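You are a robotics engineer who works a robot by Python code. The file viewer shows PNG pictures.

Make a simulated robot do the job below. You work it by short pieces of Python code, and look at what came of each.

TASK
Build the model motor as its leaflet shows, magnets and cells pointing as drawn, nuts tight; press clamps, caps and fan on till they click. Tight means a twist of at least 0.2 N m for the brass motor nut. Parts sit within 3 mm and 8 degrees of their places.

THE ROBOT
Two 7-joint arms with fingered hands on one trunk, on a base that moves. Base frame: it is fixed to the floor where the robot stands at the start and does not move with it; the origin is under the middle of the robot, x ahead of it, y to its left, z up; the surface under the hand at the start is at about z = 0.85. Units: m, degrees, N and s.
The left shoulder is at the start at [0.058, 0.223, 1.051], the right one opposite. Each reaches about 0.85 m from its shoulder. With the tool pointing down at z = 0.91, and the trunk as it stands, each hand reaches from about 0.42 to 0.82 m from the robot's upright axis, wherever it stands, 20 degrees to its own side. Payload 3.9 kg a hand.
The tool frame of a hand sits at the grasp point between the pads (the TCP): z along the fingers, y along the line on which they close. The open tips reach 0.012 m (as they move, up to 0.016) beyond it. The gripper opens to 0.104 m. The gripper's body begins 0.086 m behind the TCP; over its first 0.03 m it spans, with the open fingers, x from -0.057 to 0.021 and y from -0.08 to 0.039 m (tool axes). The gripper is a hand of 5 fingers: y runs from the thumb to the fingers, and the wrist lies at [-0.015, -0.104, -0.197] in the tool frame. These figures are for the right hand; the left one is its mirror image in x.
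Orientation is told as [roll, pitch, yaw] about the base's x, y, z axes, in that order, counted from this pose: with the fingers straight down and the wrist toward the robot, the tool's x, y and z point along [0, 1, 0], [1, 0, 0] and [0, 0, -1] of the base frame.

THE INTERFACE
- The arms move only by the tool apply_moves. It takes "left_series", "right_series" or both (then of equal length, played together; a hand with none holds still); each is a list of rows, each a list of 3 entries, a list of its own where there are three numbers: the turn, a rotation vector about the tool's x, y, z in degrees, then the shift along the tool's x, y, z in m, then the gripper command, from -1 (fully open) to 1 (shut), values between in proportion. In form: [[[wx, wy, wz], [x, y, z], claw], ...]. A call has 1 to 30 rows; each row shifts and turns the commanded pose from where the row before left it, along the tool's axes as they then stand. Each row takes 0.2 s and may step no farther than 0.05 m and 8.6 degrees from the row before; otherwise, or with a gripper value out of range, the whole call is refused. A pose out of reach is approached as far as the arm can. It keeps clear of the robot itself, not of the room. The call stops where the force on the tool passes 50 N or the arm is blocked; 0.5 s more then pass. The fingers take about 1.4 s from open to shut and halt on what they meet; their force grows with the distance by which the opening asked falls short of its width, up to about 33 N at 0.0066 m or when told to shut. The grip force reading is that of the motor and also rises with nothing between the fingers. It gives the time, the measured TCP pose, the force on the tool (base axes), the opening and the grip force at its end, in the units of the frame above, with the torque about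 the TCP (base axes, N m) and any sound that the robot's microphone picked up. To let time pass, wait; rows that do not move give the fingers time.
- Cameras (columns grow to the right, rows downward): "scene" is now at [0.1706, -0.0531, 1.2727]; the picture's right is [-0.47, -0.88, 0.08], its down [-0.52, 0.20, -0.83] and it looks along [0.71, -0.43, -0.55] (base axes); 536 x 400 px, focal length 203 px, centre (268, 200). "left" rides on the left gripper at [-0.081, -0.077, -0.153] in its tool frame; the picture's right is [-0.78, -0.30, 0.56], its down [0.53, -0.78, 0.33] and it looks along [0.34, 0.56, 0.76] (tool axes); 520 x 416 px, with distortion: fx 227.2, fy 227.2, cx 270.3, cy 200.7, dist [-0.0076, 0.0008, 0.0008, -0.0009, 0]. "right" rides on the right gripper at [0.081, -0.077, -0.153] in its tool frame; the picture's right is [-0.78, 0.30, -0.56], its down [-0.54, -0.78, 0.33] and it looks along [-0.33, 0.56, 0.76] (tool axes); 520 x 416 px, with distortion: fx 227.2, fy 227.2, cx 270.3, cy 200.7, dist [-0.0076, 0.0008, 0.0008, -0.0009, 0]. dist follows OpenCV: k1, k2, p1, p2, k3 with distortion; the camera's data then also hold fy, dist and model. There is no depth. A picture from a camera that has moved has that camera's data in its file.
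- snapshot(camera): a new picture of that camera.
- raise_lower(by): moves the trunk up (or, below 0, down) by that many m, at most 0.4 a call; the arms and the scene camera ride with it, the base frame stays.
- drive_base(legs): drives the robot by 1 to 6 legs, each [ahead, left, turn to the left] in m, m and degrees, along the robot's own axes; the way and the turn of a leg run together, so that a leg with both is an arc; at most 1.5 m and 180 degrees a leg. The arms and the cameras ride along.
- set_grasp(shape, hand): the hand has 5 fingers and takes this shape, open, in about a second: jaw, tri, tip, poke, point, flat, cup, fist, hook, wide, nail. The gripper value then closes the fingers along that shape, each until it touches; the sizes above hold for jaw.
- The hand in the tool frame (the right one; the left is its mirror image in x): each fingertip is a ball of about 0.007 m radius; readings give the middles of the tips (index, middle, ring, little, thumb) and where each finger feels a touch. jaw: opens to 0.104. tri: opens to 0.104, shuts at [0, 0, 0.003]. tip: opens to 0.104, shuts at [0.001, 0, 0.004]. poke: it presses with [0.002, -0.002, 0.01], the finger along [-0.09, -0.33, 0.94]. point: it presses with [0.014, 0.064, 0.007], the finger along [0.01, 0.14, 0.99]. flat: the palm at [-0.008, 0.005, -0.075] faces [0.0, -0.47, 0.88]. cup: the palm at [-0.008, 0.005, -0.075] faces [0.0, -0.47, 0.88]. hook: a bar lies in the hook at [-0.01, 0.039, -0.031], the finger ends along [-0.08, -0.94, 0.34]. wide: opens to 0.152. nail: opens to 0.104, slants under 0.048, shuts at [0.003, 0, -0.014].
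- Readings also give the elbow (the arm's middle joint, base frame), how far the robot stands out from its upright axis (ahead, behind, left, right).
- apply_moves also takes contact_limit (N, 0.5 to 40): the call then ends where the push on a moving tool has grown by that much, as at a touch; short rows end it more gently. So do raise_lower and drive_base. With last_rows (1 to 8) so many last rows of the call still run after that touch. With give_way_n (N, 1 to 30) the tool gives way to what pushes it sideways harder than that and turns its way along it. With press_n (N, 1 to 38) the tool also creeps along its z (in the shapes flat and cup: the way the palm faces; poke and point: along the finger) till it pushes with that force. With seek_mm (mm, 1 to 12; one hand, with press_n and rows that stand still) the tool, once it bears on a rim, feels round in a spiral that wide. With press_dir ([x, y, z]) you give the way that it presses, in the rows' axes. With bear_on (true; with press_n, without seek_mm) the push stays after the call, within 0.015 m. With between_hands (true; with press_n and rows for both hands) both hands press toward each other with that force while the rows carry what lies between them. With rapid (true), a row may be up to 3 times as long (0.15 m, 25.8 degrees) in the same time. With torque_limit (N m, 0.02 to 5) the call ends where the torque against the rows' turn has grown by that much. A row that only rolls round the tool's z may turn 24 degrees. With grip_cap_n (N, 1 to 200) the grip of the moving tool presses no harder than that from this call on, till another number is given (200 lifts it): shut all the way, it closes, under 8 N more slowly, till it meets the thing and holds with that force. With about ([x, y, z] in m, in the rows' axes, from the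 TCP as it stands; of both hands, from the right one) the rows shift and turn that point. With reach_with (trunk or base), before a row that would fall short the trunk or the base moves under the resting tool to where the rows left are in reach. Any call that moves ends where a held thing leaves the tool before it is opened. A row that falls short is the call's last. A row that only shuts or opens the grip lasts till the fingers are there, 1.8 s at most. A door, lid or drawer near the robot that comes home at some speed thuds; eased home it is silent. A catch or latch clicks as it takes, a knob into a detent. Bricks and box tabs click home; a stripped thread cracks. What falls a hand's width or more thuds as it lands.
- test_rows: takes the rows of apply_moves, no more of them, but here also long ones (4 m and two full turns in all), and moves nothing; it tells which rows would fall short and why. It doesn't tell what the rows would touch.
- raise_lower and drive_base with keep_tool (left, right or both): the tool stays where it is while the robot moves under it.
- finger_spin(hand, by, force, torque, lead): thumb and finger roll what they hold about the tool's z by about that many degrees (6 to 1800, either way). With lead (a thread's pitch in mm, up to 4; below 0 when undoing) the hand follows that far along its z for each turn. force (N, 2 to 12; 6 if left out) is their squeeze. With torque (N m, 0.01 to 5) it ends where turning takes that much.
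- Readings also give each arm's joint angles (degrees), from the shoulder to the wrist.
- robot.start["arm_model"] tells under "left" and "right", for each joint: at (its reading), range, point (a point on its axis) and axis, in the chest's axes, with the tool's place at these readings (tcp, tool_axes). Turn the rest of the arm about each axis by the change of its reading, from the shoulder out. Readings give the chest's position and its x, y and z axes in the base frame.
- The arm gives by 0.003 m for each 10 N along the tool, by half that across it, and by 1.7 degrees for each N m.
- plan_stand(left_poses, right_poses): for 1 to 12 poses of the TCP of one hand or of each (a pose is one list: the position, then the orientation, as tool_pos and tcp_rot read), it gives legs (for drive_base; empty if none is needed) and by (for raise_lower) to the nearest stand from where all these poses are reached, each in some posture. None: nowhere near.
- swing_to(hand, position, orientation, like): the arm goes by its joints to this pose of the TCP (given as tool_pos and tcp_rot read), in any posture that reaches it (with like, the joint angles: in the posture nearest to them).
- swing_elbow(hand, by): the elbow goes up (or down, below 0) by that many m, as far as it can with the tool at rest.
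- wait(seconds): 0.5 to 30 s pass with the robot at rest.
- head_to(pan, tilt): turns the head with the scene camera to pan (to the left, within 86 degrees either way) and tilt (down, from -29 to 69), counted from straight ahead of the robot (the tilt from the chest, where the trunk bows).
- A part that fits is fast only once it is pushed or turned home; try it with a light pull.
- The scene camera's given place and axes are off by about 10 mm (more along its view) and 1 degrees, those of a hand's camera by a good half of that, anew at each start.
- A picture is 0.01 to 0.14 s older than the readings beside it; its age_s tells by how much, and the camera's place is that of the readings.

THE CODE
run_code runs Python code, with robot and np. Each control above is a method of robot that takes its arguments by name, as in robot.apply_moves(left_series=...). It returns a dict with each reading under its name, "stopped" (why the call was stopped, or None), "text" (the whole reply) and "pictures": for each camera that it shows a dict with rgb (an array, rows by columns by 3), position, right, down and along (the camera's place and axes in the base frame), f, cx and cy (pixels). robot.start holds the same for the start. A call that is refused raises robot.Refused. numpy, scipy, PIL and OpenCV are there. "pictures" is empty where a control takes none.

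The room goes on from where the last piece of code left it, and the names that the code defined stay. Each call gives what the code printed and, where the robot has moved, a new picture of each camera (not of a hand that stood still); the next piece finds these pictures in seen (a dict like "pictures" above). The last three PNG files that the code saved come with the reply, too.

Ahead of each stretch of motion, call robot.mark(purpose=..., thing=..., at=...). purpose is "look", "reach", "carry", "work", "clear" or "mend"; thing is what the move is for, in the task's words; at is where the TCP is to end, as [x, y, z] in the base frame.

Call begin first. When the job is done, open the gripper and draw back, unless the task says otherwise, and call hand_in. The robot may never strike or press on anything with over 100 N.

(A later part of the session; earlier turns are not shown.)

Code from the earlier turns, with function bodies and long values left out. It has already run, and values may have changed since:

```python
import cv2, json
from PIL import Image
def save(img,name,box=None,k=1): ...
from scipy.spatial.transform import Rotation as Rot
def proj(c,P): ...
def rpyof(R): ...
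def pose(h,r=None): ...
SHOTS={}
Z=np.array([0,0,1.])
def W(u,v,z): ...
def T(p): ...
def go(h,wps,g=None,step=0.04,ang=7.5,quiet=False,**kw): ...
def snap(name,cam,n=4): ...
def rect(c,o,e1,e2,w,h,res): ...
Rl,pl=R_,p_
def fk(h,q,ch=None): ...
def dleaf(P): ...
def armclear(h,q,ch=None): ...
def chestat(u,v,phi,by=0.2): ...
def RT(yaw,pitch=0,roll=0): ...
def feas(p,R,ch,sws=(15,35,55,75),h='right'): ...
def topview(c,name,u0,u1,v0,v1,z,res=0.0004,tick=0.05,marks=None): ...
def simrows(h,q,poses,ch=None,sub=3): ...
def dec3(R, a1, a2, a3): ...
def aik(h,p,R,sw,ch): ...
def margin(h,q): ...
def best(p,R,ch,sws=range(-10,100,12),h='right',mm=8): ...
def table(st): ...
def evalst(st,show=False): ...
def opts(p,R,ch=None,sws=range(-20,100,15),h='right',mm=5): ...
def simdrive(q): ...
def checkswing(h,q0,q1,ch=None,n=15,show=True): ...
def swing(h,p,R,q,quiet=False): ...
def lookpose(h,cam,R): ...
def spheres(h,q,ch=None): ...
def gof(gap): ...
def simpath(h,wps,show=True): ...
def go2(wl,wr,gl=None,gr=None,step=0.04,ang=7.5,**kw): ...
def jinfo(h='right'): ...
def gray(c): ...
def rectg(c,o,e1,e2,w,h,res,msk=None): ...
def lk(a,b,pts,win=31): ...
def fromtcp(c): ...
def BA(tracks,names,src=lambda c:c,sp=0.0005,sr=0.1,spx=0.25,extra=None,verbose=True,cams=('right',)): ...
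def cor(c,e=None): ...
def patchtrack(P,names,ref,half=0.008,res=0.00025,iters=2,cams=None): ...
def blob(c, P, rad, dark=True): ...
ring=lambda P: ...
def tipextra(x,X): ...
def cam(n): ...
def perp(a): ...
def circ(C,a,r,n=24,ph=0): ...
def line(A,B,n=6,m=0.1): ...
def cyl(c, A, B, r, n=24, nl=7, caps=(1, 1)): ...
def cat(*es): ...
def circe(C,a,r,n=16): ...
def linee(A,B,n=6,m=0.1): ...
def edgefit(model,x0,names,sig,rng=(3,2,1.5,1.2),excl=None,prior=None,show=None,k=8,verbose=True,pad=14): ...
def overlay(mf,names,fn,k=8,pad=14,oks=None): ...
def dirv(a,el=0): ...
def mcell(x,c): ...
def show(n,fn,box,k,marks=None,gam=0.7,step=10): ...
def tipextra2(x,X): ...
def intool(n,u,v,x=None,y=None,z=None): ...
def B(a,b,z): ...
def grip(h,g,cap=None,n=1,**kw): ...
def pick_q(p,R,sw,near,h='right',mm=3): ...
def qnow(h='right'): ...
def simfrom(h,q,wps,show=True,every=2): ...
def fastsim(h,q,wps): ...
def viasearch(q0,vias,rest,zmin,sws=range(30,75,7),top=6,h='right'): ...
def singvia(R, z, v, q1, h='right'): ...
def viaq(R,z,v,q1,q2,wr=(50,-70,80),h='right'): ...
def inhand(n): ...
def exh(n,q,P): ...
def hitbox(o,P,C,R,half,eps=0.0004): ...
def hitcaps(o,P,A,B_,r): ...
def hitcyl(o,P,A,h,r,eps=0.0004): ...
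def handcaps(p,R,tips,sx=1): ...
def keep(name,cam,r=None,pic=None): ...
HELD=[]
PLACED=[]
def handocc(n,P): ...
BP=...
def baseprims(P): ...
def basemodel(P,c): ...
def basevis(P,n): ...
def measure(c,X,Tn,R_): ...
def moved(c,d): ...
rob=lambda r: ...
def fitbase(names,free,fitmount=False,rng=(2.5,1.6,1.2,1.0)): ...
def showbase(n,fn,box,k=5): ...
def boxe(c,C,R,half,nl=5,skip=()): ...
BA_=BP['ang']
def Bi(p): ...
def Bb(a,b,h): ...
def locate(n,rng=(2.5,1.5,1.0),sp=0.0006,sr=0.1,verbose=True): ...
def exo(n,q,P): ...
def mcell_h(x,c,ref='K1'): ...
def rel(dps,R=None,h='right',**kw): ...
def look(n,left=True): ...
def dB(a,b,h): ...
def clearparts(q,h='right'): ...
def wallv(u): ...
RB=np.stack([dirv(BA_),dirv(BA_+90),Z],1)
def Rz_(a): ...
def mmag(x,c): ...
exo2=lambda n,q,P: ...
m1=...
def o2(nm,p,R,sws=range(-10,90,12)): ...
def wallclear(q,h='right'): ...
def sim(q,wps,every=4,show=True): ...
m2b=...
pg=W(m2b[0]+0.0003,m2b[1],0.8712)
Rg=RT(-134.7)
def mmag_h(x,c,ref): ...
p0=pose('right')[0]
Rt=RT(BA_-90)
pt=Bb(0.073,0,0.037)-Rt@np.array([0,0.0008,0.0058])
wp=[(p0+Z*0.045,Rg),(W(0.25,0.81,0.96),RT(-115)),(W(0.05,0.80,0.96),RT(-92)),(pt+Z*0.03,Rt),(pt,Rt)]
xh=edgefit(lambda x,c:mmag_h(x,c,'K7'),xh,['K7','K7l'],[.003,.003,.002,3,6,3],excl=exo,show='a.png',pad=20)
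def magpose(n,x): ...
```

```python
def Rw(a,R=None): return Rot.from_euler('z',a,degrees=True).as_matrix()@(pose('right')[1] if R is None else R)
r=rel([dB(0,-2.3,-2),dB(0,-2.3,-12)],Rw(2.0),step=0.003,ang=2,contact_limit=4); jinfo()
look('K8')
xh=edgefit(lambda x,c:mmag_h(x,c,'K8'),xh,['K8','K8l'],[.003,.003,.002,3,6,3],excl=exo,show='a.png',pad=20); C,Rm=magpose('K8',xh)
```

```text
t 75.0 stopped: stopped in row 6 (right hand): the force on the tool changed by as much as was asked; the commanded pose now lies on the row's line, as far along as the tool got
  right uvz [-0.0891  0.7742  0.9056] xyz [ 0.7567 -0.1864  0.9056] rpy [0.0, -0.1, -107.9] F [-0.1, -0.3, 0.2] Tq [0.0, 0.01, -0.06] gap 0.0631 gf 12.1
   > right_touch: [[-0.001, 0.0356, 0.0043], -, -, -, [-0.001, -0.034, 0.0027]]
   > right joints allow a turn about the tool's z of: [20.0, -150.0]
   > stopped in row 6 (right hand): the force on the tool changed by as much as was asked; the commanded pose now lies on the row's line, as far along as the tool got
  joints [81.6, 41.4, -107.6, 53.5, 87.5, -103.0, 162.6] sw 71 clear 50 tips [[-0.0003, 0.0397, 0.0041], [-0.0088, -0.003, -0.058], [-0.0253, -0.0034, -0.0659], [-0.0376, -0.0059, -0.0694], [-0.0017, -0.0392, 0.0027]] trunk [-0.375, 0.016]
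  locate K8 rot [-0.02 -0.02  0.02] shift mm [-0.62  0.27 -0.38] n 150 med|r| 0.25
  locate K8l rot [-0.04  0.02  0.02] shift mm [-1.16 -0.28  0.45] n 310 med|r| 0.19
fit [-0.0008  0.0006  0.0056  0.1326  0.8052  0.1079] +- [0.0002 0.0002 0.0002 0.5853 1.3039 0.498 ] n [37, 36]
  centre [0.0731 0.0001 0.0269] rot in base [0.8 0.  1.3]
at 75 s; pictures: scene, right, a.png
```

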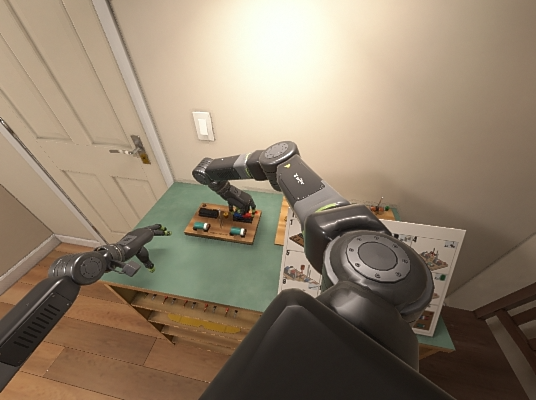

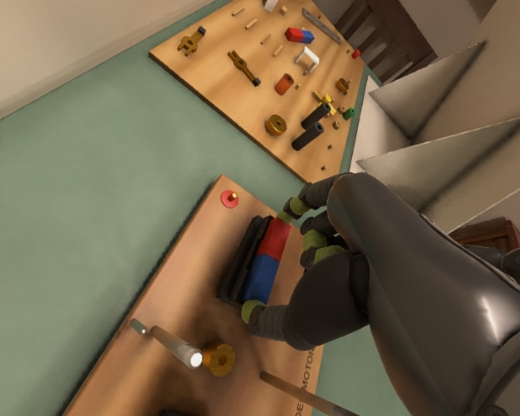

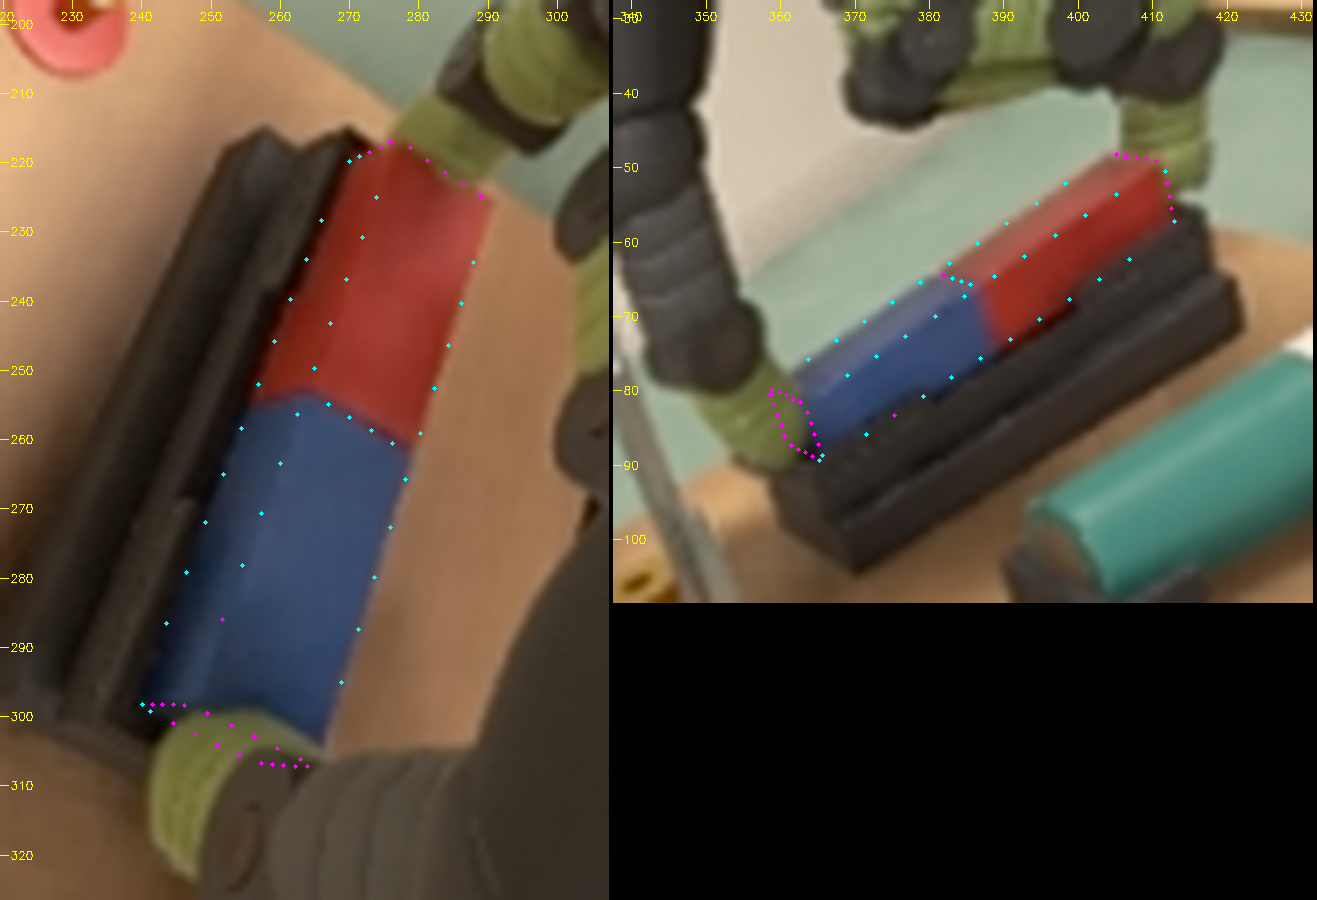

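```python
r=rel([dB(0,0,-2)],Rw(-0.8),step=0.002,ang=2,contact_limit=6)
robot.mark(purpose='clear',thing='magnet',at=(pose('right')[0]+Z*0.05).tolist())
r=grip('right',gof(0.088)); HELD[:]=[]; look('K9')
mR=edgefit(mmag,[*T(Bb(0.073,0,0.0242)),BA_,0.035,0.008,0.0062],['K9','K9l'],[.003,.003,.003,3,.0002,.0002,.0004],excl=exo2,show='a.png',pad=20); print(Bi(W(*mR[:3])))
```

```text
t 75.6 stopped: None
  right uvz [-0.0887  0.7739  0.9052] xyz [ 0.7563 -0.1866  0.9052] rpy [0.0, -0.1, -108.4] F [0.6, -1.1, 2.6] Tq [0.04, 0.02, 0.03] gap 0.0631 gf 12.4
   > right_touch: [[0.0007, 0.0355, 0.0043], -, -, -, [-0.0008, -0.0345, 0.0035]]
   > right joints allow a turn about the tool's z of: [20.0, -150.0]
t 77.6 stopped: None
  right uvz [-0.0881  0.7731  0.9049] xyz [ 0.7553 -0.1869  0.9049] rpy [0.0, -0.1, -108.3] F [0.6, -0.8, 0.5] Tq [-0.03, 0.04, 0.01] gap 0.0888 gf 0.1
   > left_mean force: [-0.2, -0.27, -0.04]
   > right_mean force: [-0.18, -0.12, 0.35]
   > right joints allow a turn about the tool's z of: [20.0, -150.0]
  tips [[0.0006, 0.0513, 0.0042], [-0.0093, -0.0039, -0.0469], [-0.0252, -0.0059, -0.0569], [-0.0363, -0.0083, -0.0633], [0.0003, -0.0516, 0.0026]]
  locate K9 rot [-0.04 -0.03 -0.02] shift mm [-0.85  1.15 -0.52] n 154 med|r| 0.25
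  locate K9l rot [0.   0.   0.03] shift mm [-1.    0.08  0.33] n 342 med|r| 0.22
fit [-0.0891  0.7738  0.8989  2.0794  0.0348  0.0078  0.0064] +- [0.0002 0.0002 0.0002 0.4927 0.0002 0.0002 0.0002] n [48, 52]
[0.073  0.0001 0.0262]
at 78 s; pictures: scene, right, a.png
```

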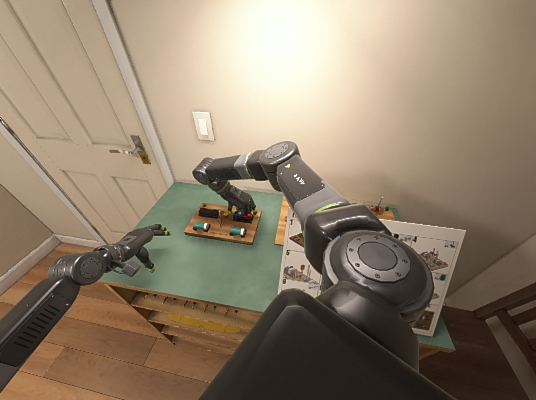

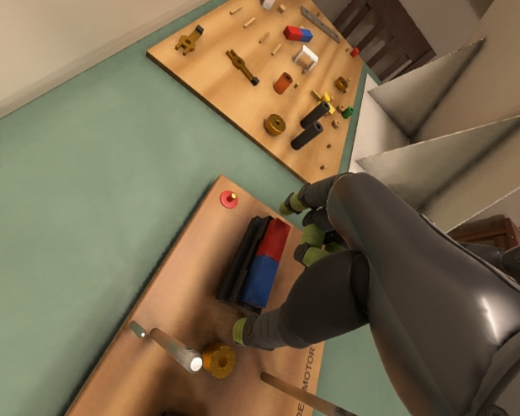

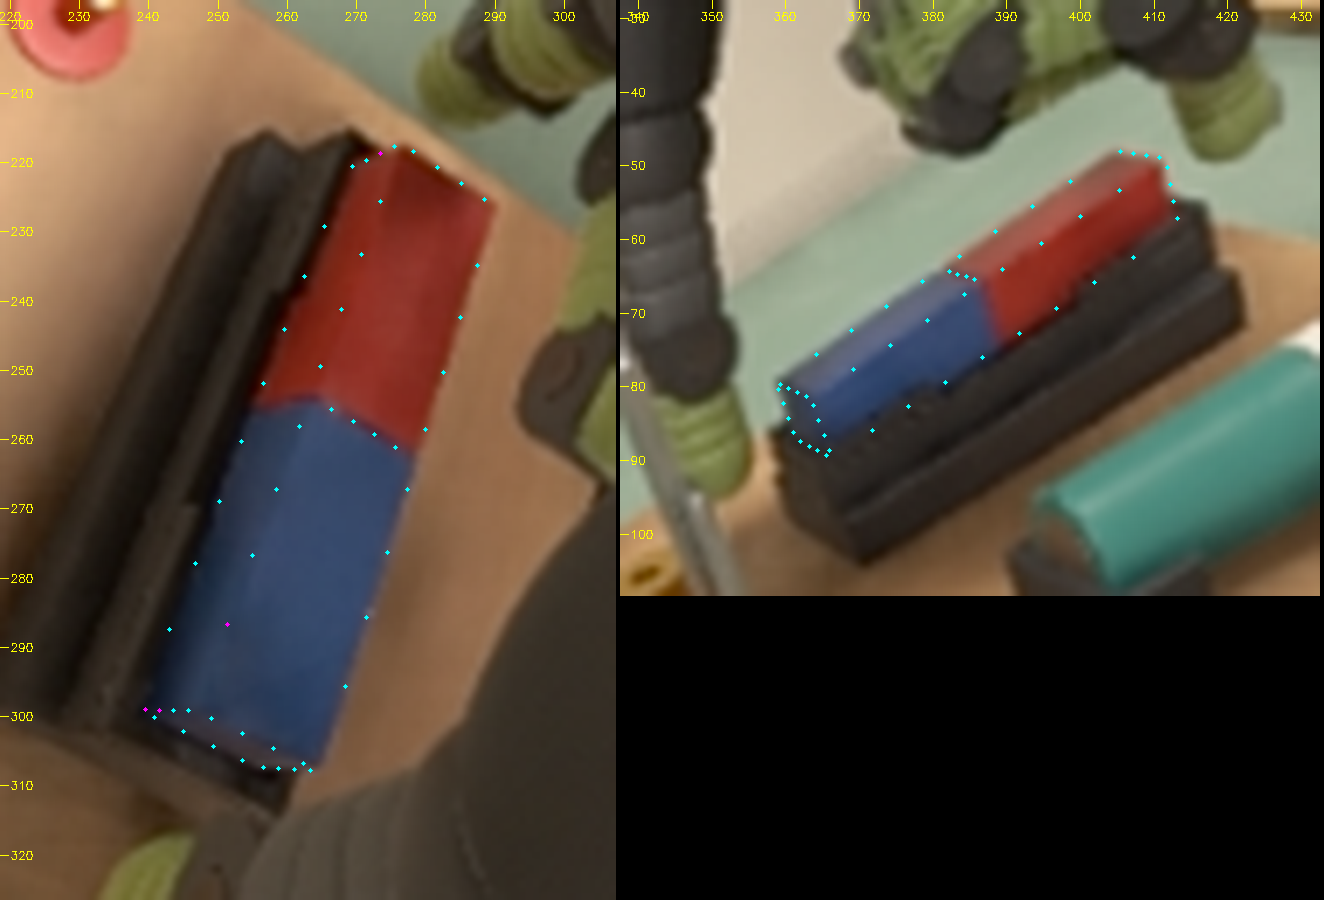

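```python
BP.update(fh=0.020,lh=0.023)
PLACED.append(('box',Bb(0.073,0,0.026),RB,np.array([0.035,0.008,0.0062])))
p0=pose('right')[0]; Rm1=RT(m1[3]+90-360); pm1=W(m1[0],m1[1],0.8712)
wp=[(p0+Z*0.045,RT(-89)),(W(0.05,0.81,0.96),RT(-95)),(W(0.25,0.85,0.95),RT(-114)),(pm1+Z*0.045,Rm1),(pm1,Rm1)]
q1=sim(qnow(),wp,every=3)
wq=[(pm1+Z*0.05,Rm1),(W(0.25,0.855,0.95),RT(-90)),(W(0.05,0.84,1.0),RT(0)),(W(-0.12,0.80,1.01),RT(65)),(Bb(-0.073,0,0.115),RT(91)),(Bb(-0.073,0,0.032),RT(91))]
q2=sim(q1,wq,every=3)
```

```text
[-0.089  0.772  0.924] yaw  -88 [  83   43 -107   55   88 -105  163] sw 72 leaf 56 wall 124
   [-0.031  0.788  0.954] yaw  -92 [  87   54 -107   67   88 -107  166] sw 74 leaf 75 wall 104
   [0.055 0.811 0.96 ] yaw  -96 [  89   67 -109   75   86 -107  165] sw 74 leaf 82 wall 77
   [0.143 0.829 0.955] yaw -104 [  89   79 -109   77   85 -106  164] sw 74 leaf 82 wall 52
   [0.23  0.846 0.951] yaw -112 [  89   87 -110   73   84 -104  160] sw 72 leaf 82 wall 29
   [0.313 0.86  0.924] yaw -118 [  85   91 -114   64   87  -96  154] sw 64 leaf 81 wall 12
   [0.331 0.863 0.871] yaw -119 [  77   85 -122   56   97  -85  151] sw 48 leaf 71 wall 9
   err 0.0002 min leaf 56 wall 9 margin 6 end [  77   85 -122   56   97  -85  151] sw 48
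   [0.331 0.863 0.915] yaw -119 [  84   91 -117   61   89  -94  152] sw 60 leaf 80 wall 9
   [0.285 0.858 0.937] yaw -103 [  88   93 -112   75   77  -98  149] sw 70 leaf 83 wall 25
   [0.238 0.854 0.953] yaw  -85 [  89   94 -110   86   68  -99  142] sw 74 leaf 84 wall 51
   [0.199 0.851 0.963] yaw  -67 [  90   94 -108   94   61  -97  133] sw 77 leaf 82 wall 84
   [0.159 0.848 0.973] yaw  -49 [  91   94 -107  100   55  -93  123] sw 79 leaf 80 wall 108
   [0.119 0.845 0.983] yaw  -31 [  91   94 -106  105   51  -88  111] sw 80 leaf 78 wall 103
   [0.079 0.842 0.993] yaw  -13 [  92   93 -105  107   48  -80   98] sw 82 leaf 79 wall 102
   [0.037 0.837 1.001] yaw    5 [  92   92 -104  107   49  -71   83] sw 83 leaf 83 wall 108
   [-0.009  0.826  1.003] yaw   23 [  93   89 -104  106   52  -62   69] sw 83 leaf 86 wall 124
   [-0.056  0.815  1.006] yaw   41 [  93   85 -103  101   60  -52   50] sw 83 leaf 87 wall 129
   [-0.103  0.804  1.009] yaw   59 [  93   80 -103   94   74  -45   27] sw 82 leaf 89 wall 135
   [-0.171  0.787  1.   ] yaw   77 [  91   68 -102   82   92  -41   -1] sw 81 leaf 87 wall 151
   [-0.235  0.771  0.97 ] yaw   91 [ 84  56 -98  66 108 -42 -27] sw 81 leaf 67 wall 156
   [-0.235  0.771  0.905] yaw   91 [ 76  52 -97  60 112 -37 -33] sw 78 leaf 39 wall 157
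   err 0.0002 min leaf 39 wall 9 margin 16 end [ 76  52 -97  60 112 -37 -33] sw 78
at 78 s; pictures: none, as the robot has not moved
```

```python
Rm1=RT(m1[3]+90-360,0,5)
wp=[(p0+Z*0.045,RT(-89)),(W(0.05,0.81,0.96),RT(-95,0,2)),(W(0.25,0.85,0.95),RT(-114,0,5)),(pm1+Z*0.04,Rm1)]
q1=sim(qnow(),wp+[(pm1,Rm1)],show=False)
robot.mark(purpose='reach',thing='magnet',at=pm1.tolist())
r=go('right',wp); jinfo(); snap('G11','right')
m1b=edgefit(mmag,[m1[0],m1[1],0.865,m1[3],0.035,0.008,0.0065],['G11'],[.004,.004,.0003,4,.0002,.0002,.0003],excl=exo2,show='a.png',pad=30)
```

```text
err 0.0002 min leaf 56 wall 21 margin 4 end [  79   87 -122   62   92  -84  159] sw 51
t 81.5 stopped: None
  right uvz [0.3291 0.8611 0.9102] xyz [ 0.6924 -0.6086  0.9102] rpy [5.6, -0.2, -139.8] F [-0.5, 0.6, -0.3] Tq [-0.02, 0.02, -0.01] gap 0.0888 gf 0.1
   > right joints allow a turn about the tool's z of: [30.0, -360.0]
  joints [77.0, 92.6, -110.1, 68.3, 84.5, -92.1, 160.9] sw 61 clear 84 tips [[0.0006, 0.0513, 0.0042], [-0.0093, -0.0039, -0.0469], [-0.0248, -0.0069, -0.0545], [-0.0357, -0.0088, -0.0625], [0.0003, -0.0516, 0.0026]] trunk [-0.375, 0.016]
fit [  0.3305   0.8623   0.865  150.7983   0.035    0.0078   0.0066] +- [0.0002 0.0003 0.0006 0.4141 0.0002 0.0001 0.0004] n [52]
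at 81 s; pictures: scene, right, a.png
```

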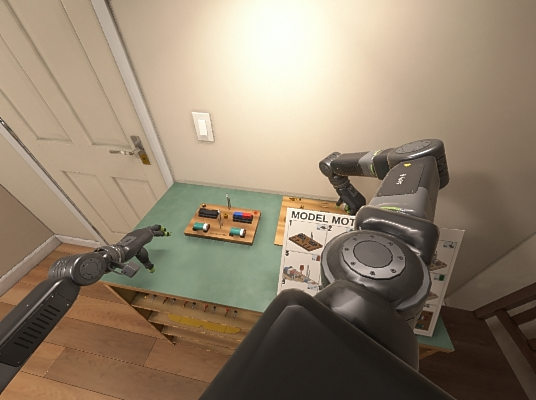

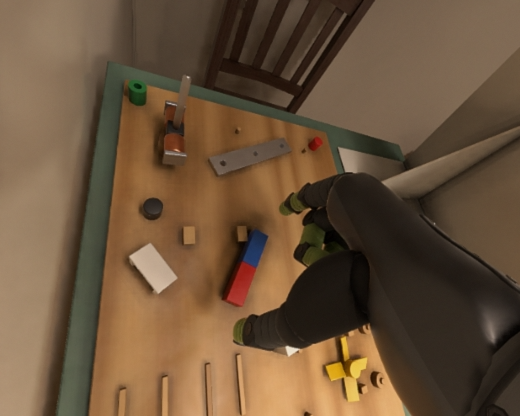

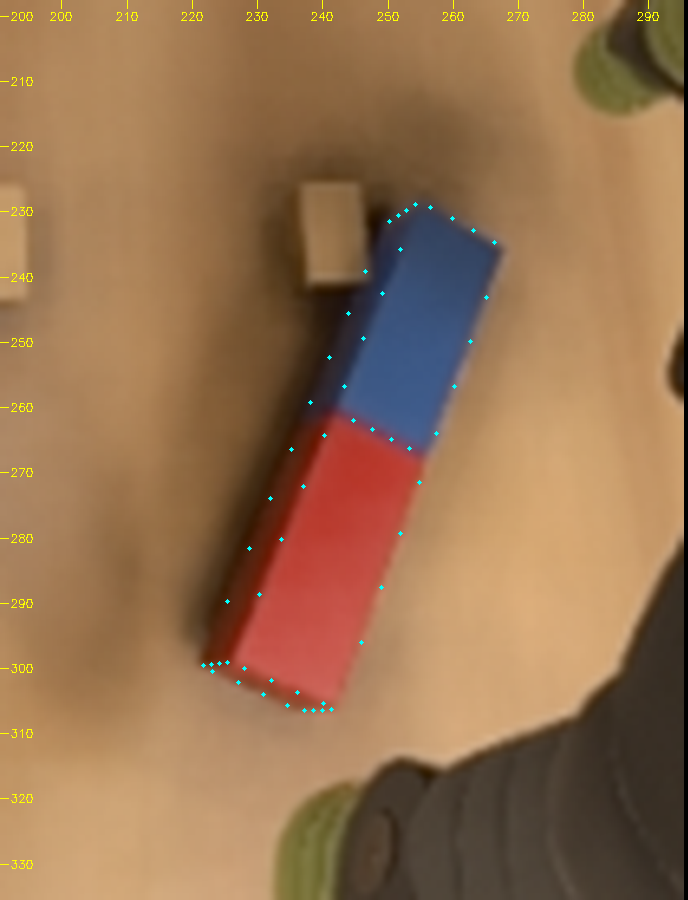

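```python
pg=W(m1b[0],m1b[1],0.8712); Rg=RT(m1b[3]+90-360,0,5)
r=go('right',[(pg+Z*0.02,Rg),(pg,Rg)],step=0.015); jinfo()
if np.linalg.norm(r['right_ft_force'])<3:
    r=grip('right',1.0,12); snap('G12','right')
    xh=edgefit(lambda x,c:mmag_h(x,c,'G12'),[0,0,0.0057,0,-5,0],['G12'],[.003,.003,.0006,1,4,3],excl=exo2,show='a.png',pad=25)
    print(rpyof(cam('G12')['R']@Rot.from_rotvec(xh[3:6],degrees=True).as_matrix()))
```

```text
t 82.9 stopped: None
  right uvz [0.3293 0.8619 0.8701] xyz [ 0.693  -0.6091  0.8701] rpy [4.9, 0.0, -139.8] F [-0.9, -0.5, -0.9] Tq [-0.03, 0.01, 0.01] gap 0.0888 gf 0.1
   > right joints allow a turn about the tool's z of: [50.0, -260.0]
  joints [71.6, 87.6, -113.9, 62.5, 90.7, -84.6, 159.5] sw 52 clear 74 tips [[0.0006, 0.0513, 0.0042], [-0.0093, -0.0039, -0.0469], [-0.0248, -0.0069, -0.0545], [-0.0357, -0.0088, -0.0625], [0.0003, -0.0516, 0.0026]] trunk [-0.377, 0.014]
t 84.7 stopped: None
  right uvz [0.3295 0.8622 0.8704] xyz [ 0.6933 -0.6094  0.8704] rpy [4.9, 0.1, -139.8] F [-0.2, 0.9, -0.3] Tq [0.04, -0.02, 0.04] gap 0.0655 gf 12.0
   > left_mean force: [-0.12, -0.07, 0.02]
   > right_mean force: [0.01, 0.19, -0.15]
   > right_touch: [[0.0002, 0.0364, 0.0042], -, -, -, [-0.0003, -0.034, 0.0031]]
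   > right joints allow a turn about the tool's z of: [50.0, -260.0]
  tips [[-0.0008, 0.0397, 0.004], [-0.0092, -0.0036, -0.0533], [-0.024, -0.0076, -0.061], [-0.0362, -0.0081, -0.0661], [0.0003, -0.0409, 0.0028]]
fit [-0.0002  0.0008  0.0059  0.2839 -1.9736 -0.5956] +- [0.0006 0.0005 0.001  1.3687 1.5212 0.7123] n [37]
[   2.9288    0.3426 -139.1864]
at 85 s; pictures: scene, right, a.png
```

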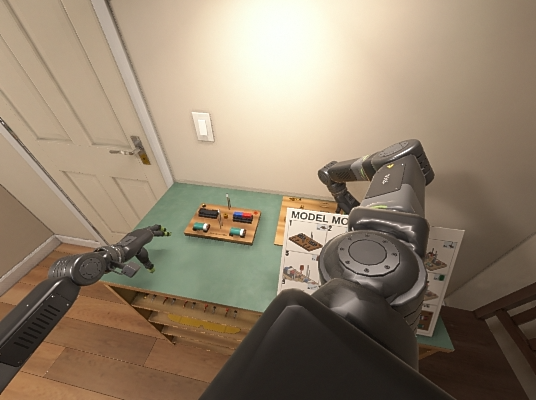

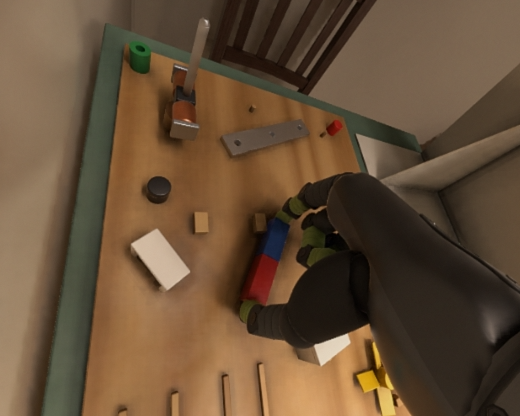

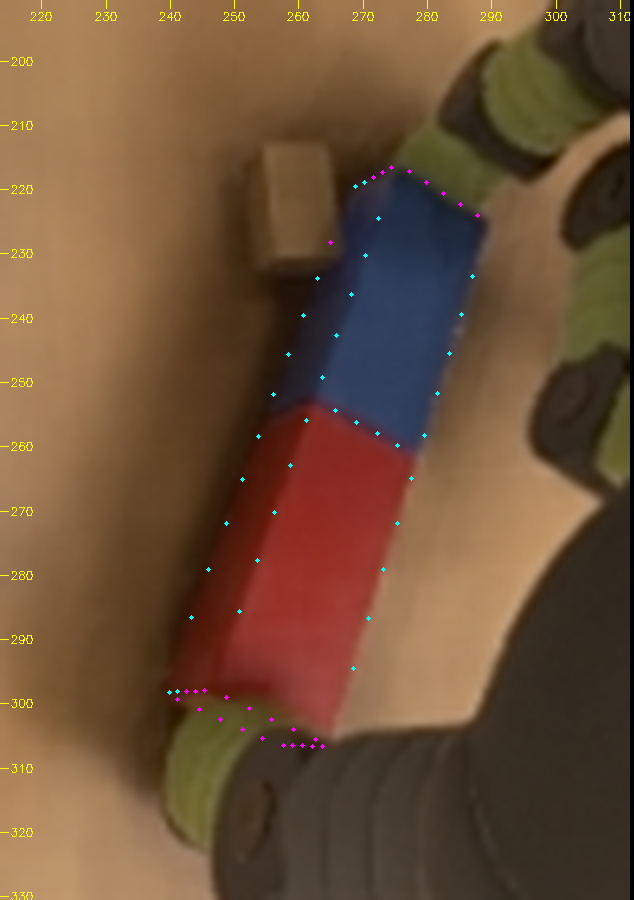

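```python
p0=pose('right')[0]; Rt=RT(BA_+90,0,5); pt=Bb(-0.073,0,0.037)-Rt@np.array([0,0.0008,0.0058])
wq=[(p0+Z*0.05,Rg),(W(0.25,0.855,0.95),RT(-90,0,5)),(W(0.05,0.84,1.0),RT(0,0,5)),(W(-0.12,0.80,1.01),RT(65,0,5)),(Bb(-0.073,0,0.115),Rt),(pt,Rt)]
q2=sim(qnow(),wq,every=4)
for z,v,yaw in [(0.93,0.86,-115),(0.95,0.86,-100),(0.97,0.85,-80)]:
    try:
        q=viaq(RT(yaw,0,5),z,v,108,88,(85,-95,155)); p,R,_,_=fk('right',q); o=checkswing('right',qnow(),q,n=7,show=False); print(T(p),q.round(),o[:,:3].round(3).tolist())
        sim(q,wq[2:],show=False)
    except AssertionError: print('none')
```

```text
[0.33  0.862 0.889] yaw -119 [  74   90 -112   65   88  -88  160] sw 56 leaf 79 wall 22
   [0.284 0.858 0.937] yaw -102 [  79   95 -105   81   74  -96  155] sw 69 leaf 85 wall 39
   [0.225 0.853 0.956] yaw  -79 [  81   95 -102   94   63  -96  145] sw 74 leaf 82 wall 76
   [0.173 0.849 0.969] yaw  -55 [  81   96 -100  102   54  -91  132] sw 77 leaf 77 wall 112
   [0.12  0.845 0.982] yaw  -32 [ 82  96 -98 108  49 -83 116] sw 79 leaf 74 wall 104
   [0.068 0.841 0.996] yaw   -8 [ 83  95 -97 109  47 -72  97] sw 81 leaf 76 wall 103
   [0.009 0.83  1.002] yaw   16 [ 84  93 -96 107  52 -60  76] sw 82 leaf 85 wall 117
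   [-0.053  0.816  1.006] yaw   39 [ 84  87 -95 101  63 -49  50] sw 83 leaf 85 wall 126
   [-0.115  0.801  1.01 ] yaw   63 [ 85  78 -94  90  85 -44  15] sw 84 leaf 83 wall 133
   [-0.215  0.776  0.992] yaw   87 [ 81  59 -90  67 107 -47 -22] sw 86 leaf 66 wall 143
   [-0.234  0.771  0.915] yaw   91 [ 72  51 -88  55 114 -44 -37] sw 84 leaf 31 wall 139
   err 0.0001 min leaf 31 wall 22 margin 12 end [ 72  51 -88  55 114 -44 -37] sw 84
[0.2647 0.86   0.93  ] [ 108.   88. -136.   72.   84.  -97.  163.] [[0.33, 0.862, 0.873], [0.317, 0.861, 0.881], [0.306, 0.861, 0.89], [0.295, 0.861, 0.899], [0.284, 0.86, 0.909], [0.274, 0.86, 0.919], [0.265, 0.86, 0.93]]
   err 0.0002 min leaf 58 wall 29 margin 10 end [  82   50 -109   55  132  -38  -43] sw 69
[0.2235 0.86   0.95  ] [ 108.   88. -131.   80.   75. -100.  158.] [[0.33, 0.862, 0.873], [0.31, 0.86, 0.882], [0.291, 0.859, 0.893], [0.272, 0.859, 0.905], [0.255, 0.859, 0.919], [0.239, 0.859, 0.934], [0.224, 0.86, 0.95]]
   err 0.0002 min leaf 57 wall 44 margin 15 end [  82   50 -108   55  131  -38  -42] sw 70
[0.1723 0.85   0.97  ] [ 108.   88. -126.   91.   66. -101.  149.] [[0.33, 0.862, 0.873], [0.3, 0.858, 0.882], [0.272, 0.855, 0.894], [0.245, 0.853, 0.909], [0.22, 0.852, 0.927], [0.195, 0.851, 0.947], [0.172, 0.85, 0.97]]
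   err 0.0002 min leaf 55 wall 82 margin 15 end [  81   50 -107   55  130  -38  -42] sw 71
at 85 s; pictures: none, as the robot has not moved
```

```python
robot.mark(purpose='carry',thing='magnet',at=(pt-Z*0.011).tolist())
HELD[:]=[(np.array([0,-0.03,0.005]),np.array([0,0.03,0.005]),0.013)]
r=go('right',[(p0+Z*0.05,Rg)],quiet=True)
q=viaq(RT(-80,0,5),0.97,0.85,112,87,(66,-100,150)); p,R,_,_=fk('right',q); o=checkswing('right',qnow(),q,n=7,show=False); print(o[:,:4].round(3).tolist())
assert o[:,2].min()>0.915
r=swing('right',p,R,q)
q2=sim(qnow(),wq[2:],show=False)
if armclear('right',q2)>0.025 and r['right_finger_gap']>0.055:
    r=go('right',wq[2:]); jinfo(); look('K10')
    xh=edgefit(lambda x,c:mmag_h(x,c,'K10'),xh,['K10','K10l'],[.003,.003,.002,3,6,3],excl=exo,show='a.png',pad=20); C,Rm=magpose('K10',xh)
```

```text
[[0.331, 0.862, 0.924, 0.086], [0.302, 0.86, 0.924, 0.084], [0.273, 0.857, 0.927, 0.083], [0.245, 0.855, 0.934, 0.083], [0.218, 0.853, 0.943, 0.084], [0.192, 0.852, 0.955, 0.086], [0.168, 0.85, 0.97, 0.09]]
t 87.5 stopped: None
  right uvz [0.1665 0.8509 0.9701] xyz [ 0.7395 -0.4527  0.9701] rpy [4.7, 0.2, -100.3] F [0.0, -0.5, -0.6] Tq [-0.01, -0.01, 0.01] gap 0.064 gf 12.0
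   > right_touch: [[0.0001, 0.036, 0.0042], -, -, -, [-0.0002, -0.0336, 0.0032]]
  joints [81.3, 87.6, -98.4, 91.0, 65.9, -101.9, 149.0] asked [112.0, 87.0, -131.0, 91.0, 67.0, -100.0, 150.0] sw 78 clear 85
   err 0.0001 min leaf 32 wall 82 margin 14 end [ 72  50 -88  54 114 -44 -38] sw 85
t 94.0 stopped: None
  right uvz [-0.2324  0.7718  0.9143] xyz [ 0.8044 -0.0512  0.9143] rpy [4.8, 0.1, 70.6] F [-0.4, -0.2, -0.4] Tq [-0.01, 0.0, -0.01] gap 0.0633 gf 12.1
   > right_touch: [[-0.0002, 0.0359, 0.0041], -, -, -, [-0.0005, -0.0342, 0.0029]]
   > right joints allow a turn about the tool's z of: [20.0, -30.0]
  joints [70.3, 51.4, -84.9, 55.8, 111.3, -44.2, -35.9] sw 86 clear 30 tips [[-0.0008, 0.0397, 0.004], [-0.009, -0.0018, -0.0593], [-0.0255, -0.0044, -0.0659], [-0.0384, -0.0061, -0.0708], [-0.0004, -0.0394, 0.0026]] trunk [-0.38, 0.012]
  locate K10 rot [-0.03  0.   -0.03] shift mm [-0.51 -0.16 -0.63] n 204 med|r| 0.15
  locate K10l rot [-0.08 -0.02  0.02] shift mm [-0.67  1.02  0.95] n 280 med|r| 0.23
fit [-0.0008  0.0007  0.0059  0.8267 -4.5935 -0.4743] +- [0.0002 0.0002 0.0003 0.8225 1.0792 0.5191] n [39, 36]
  centre [-0.0715  0.001   0.035 ] rot in base [   1.5   -0.3 -179.6]
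at 94 s; pictures: scene, right, a.png
```

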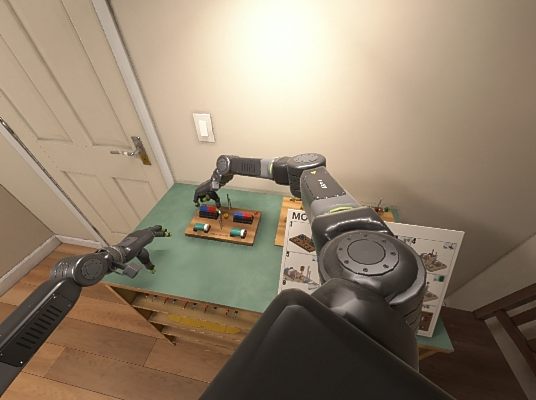

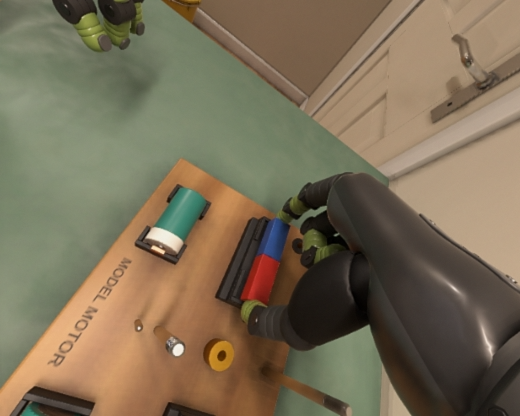

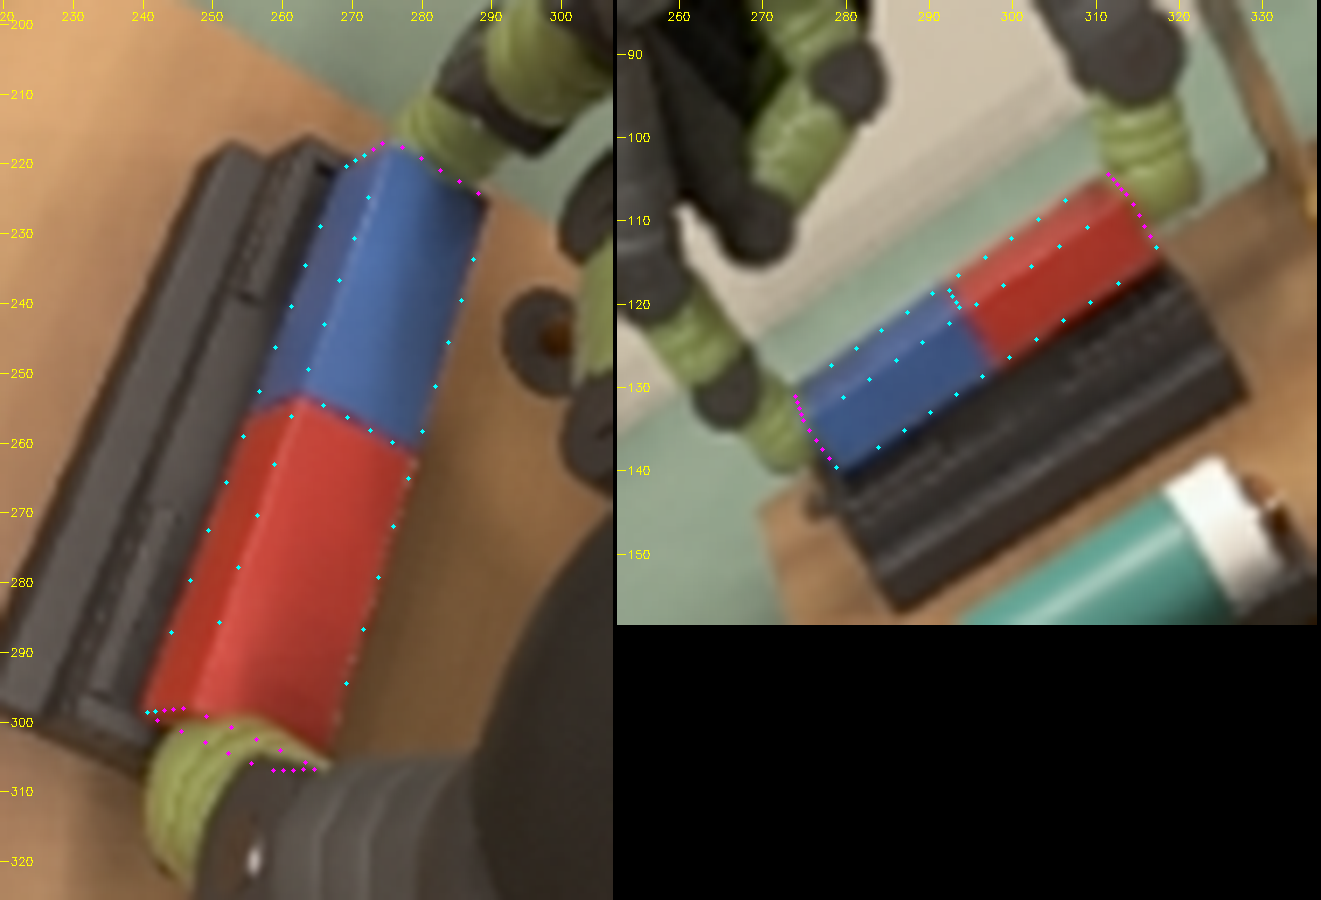

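```python
r=rel([dB(-1.5,-1.0,-2),dB(-1.5,-1.0,-10.5)],Rw(-0.3),step=0.003,ang=2,contact_limit=4); jinfo()
look('K11')
xh=edgefit(lambda x,c:mmag_h(x,c,'K11'),xh,['K11','K11l'],[.003,.003,.002,3,6,3],excl=exo,show='a.png',pad=20); C,Rm=magpose('K11',xh)
```

```text
t 95.5 stopped: None
  right uvz [-0.234   0.7715  0.9038] xyz [ 0.8047 -0.0496  0.9038] rpy [4.8, 0.0, 70.5] F [0.5, 0.1, 1.4] Tq [0.12, -0.05, 0.03] gap 0.0638 gf 11.6
   > right_touch: [[-0.0006, 0.0365, 0.0056], -, -, -, [0.0003, -0.0357, 0.0028]]
   > right joints allow a turn about the tool's z of: [10.0, -20.0]
  joints [69.2, 50.5, -84.3, 54.5, 111.7, -43.6, -37.0] sw 86 clear 25 tips [[-0.0008, 0.0397, 0.004], [-0.009, -0.0018, -0.0593], [-0.0255, -0.0044, -0.0659], [-0.0384, -0.0061, -0.0708], [0.0002, -0.0404, 0.0029]] trunk [-0.38, 0.012]
  locate K11 rot [0.02 0.03 0.03] shift mm [-0.76 -1.18  0.74] n 166 med|r| 0.23
  locate K11l rot [-0.11 -0.03  0.02] shift mm [-0.6   0.81  1.21] n 247 med|r| 0.15
fit [-0.0005  0.0005  0.0051  0.3035 -6.4865 -0.2117] +- [0.0002 0.0002 0.0003 0.8257 1.0596 0.478 ] n [42, 37]
  centre [-0.0732 -0.0005  0.0267] rot in base [   0.5    2.6 -179.9]
at 95 s; pictures: scene, right, a.png
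```

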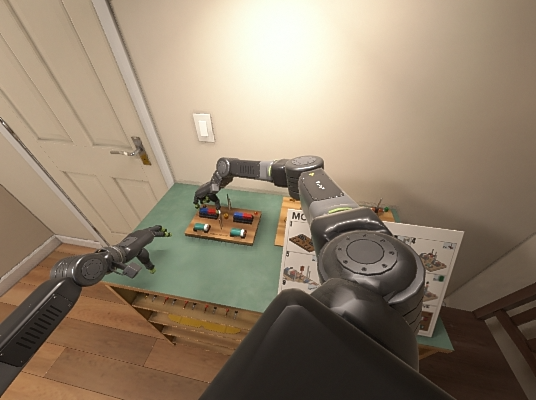

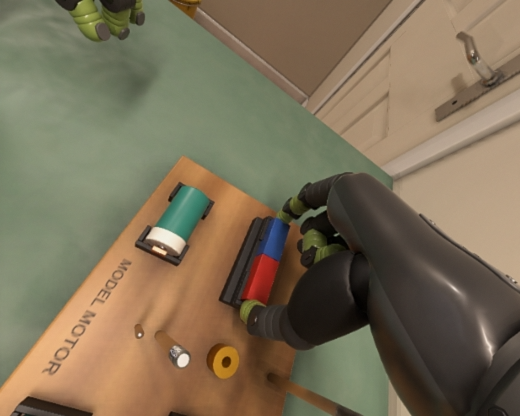

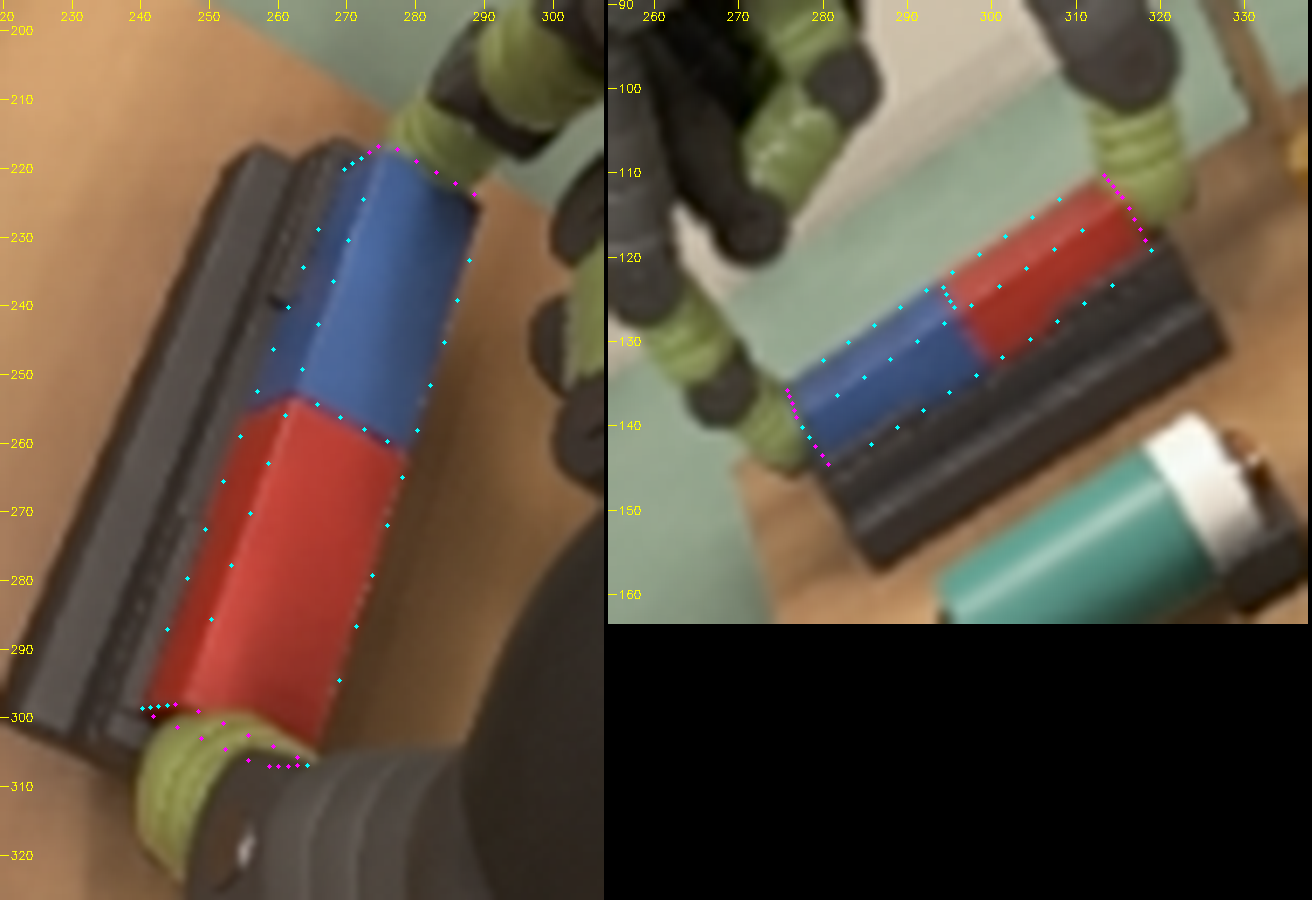

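```python
robot.mark(purpose='clear',thing='magnet',at=(pose('right')[0]+Z*0.08).tolist())
r=grip('right',gof(0.085)); HELD[:]=[]; PLACED.append(('box',Bb(-0.073,0,0.026),RB,np.array([0.035,0.008,0.0062]))); look('K12')
mL=edgefit(mmag,[*T(Bb(-0.073,0,0.026)),BA_,0.035,0.008,0.0062],['K12','K12l'],[.003,.003,.003,3,.0002,.0002,.0004],excl=exo2); print(Bi(W(*mL[:3])))
def crops(P,names,half,fn,k=460):
    ims=[]
    for n in names:
        c=cam(n); q=proj(c,P)[0]; s=half*c['f']/((P-c['position'])@c['along'])*1.15; b=(int(q[0]-s),int(q[1]-s),int(q[0]-s)+int(2*s),int(q[1]-s)+int(2*s))
        im=show(n,None,b,k/int(2*s)); im=cv2.resize(im,(k,k)); cv2.putText(im,n,(k-50,k-8),0,0.6,(255,255,255),1); ims.append(im)
    while len(ims)%3: ims.append(np.zeros_like(ims[0]))
    Image.fromarray(np.vstack([np.hstack(ims[i:i+3]) for i in range(0,len(ims),3)])).save(fn)
crops(W(0.266,0.828,0.868),['P1','P3','G1','G2','G4','K9'],0.03,'a.png')
crops(W(0.332,0.937,0.868),['P1','P2','P3','G11','G12','H1'],0.03,'b.png')
save(rect(cor(SHOTS['L3']),pl+0.21*Rl[:,0]+0.028*Rl[:,1],Rl[:,0],Rl[:,1],0.105,0.09,0.00008),'c.png')
```

```text
t 97.0 stopped: None
  right uvz [-0.2341  0.7697  0.9033] xyz [ 0.803  -0.0489  0.9033] rpy [5.0, 0.2, 70.5] F [1.0, -0.2, 0.3] Tq [0.01, 0.02, 0.01] gap 0.0845 gf 0.0
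   > left_mean force: [-0.21, 0.0, -0.17]
   > right_mean force: [0.05, -0.18, 1.24]
   > right joints allow a turn about the tool's z of: [10.0, -20.0]
  tips [[-0.0007, 0.0499, 0.0039], [-0.0087, -0.0043, -0.0468], [-0.0245, -0.0069, -0.0567], [-0.036, -0.0089, -0.0635], [-0.0001, -0.0509, 0.0028]]
  locate K12 rot [ 0.02 -0.01  0.06] shift mm [-0.29  0.74 -0.24] n 171 med|r| 0.24
  locate K12l rot [-0.1  -0.03  0.02] shift mm [-0.4   0.85  1.13] n 268 med|r| 0.14
fit [-0.2352  0.7704  0.8992  1.1353  0.035   0.0081  0.0061] +- [0.0002 0.0002 0.0004 0.3673 0.0001 0.0001 0.0003] n [52, 43]
[-0.0732 -0.0005  0.0265]
at 97 s; pictures: scene, right, a.png, b.png, c.png
```

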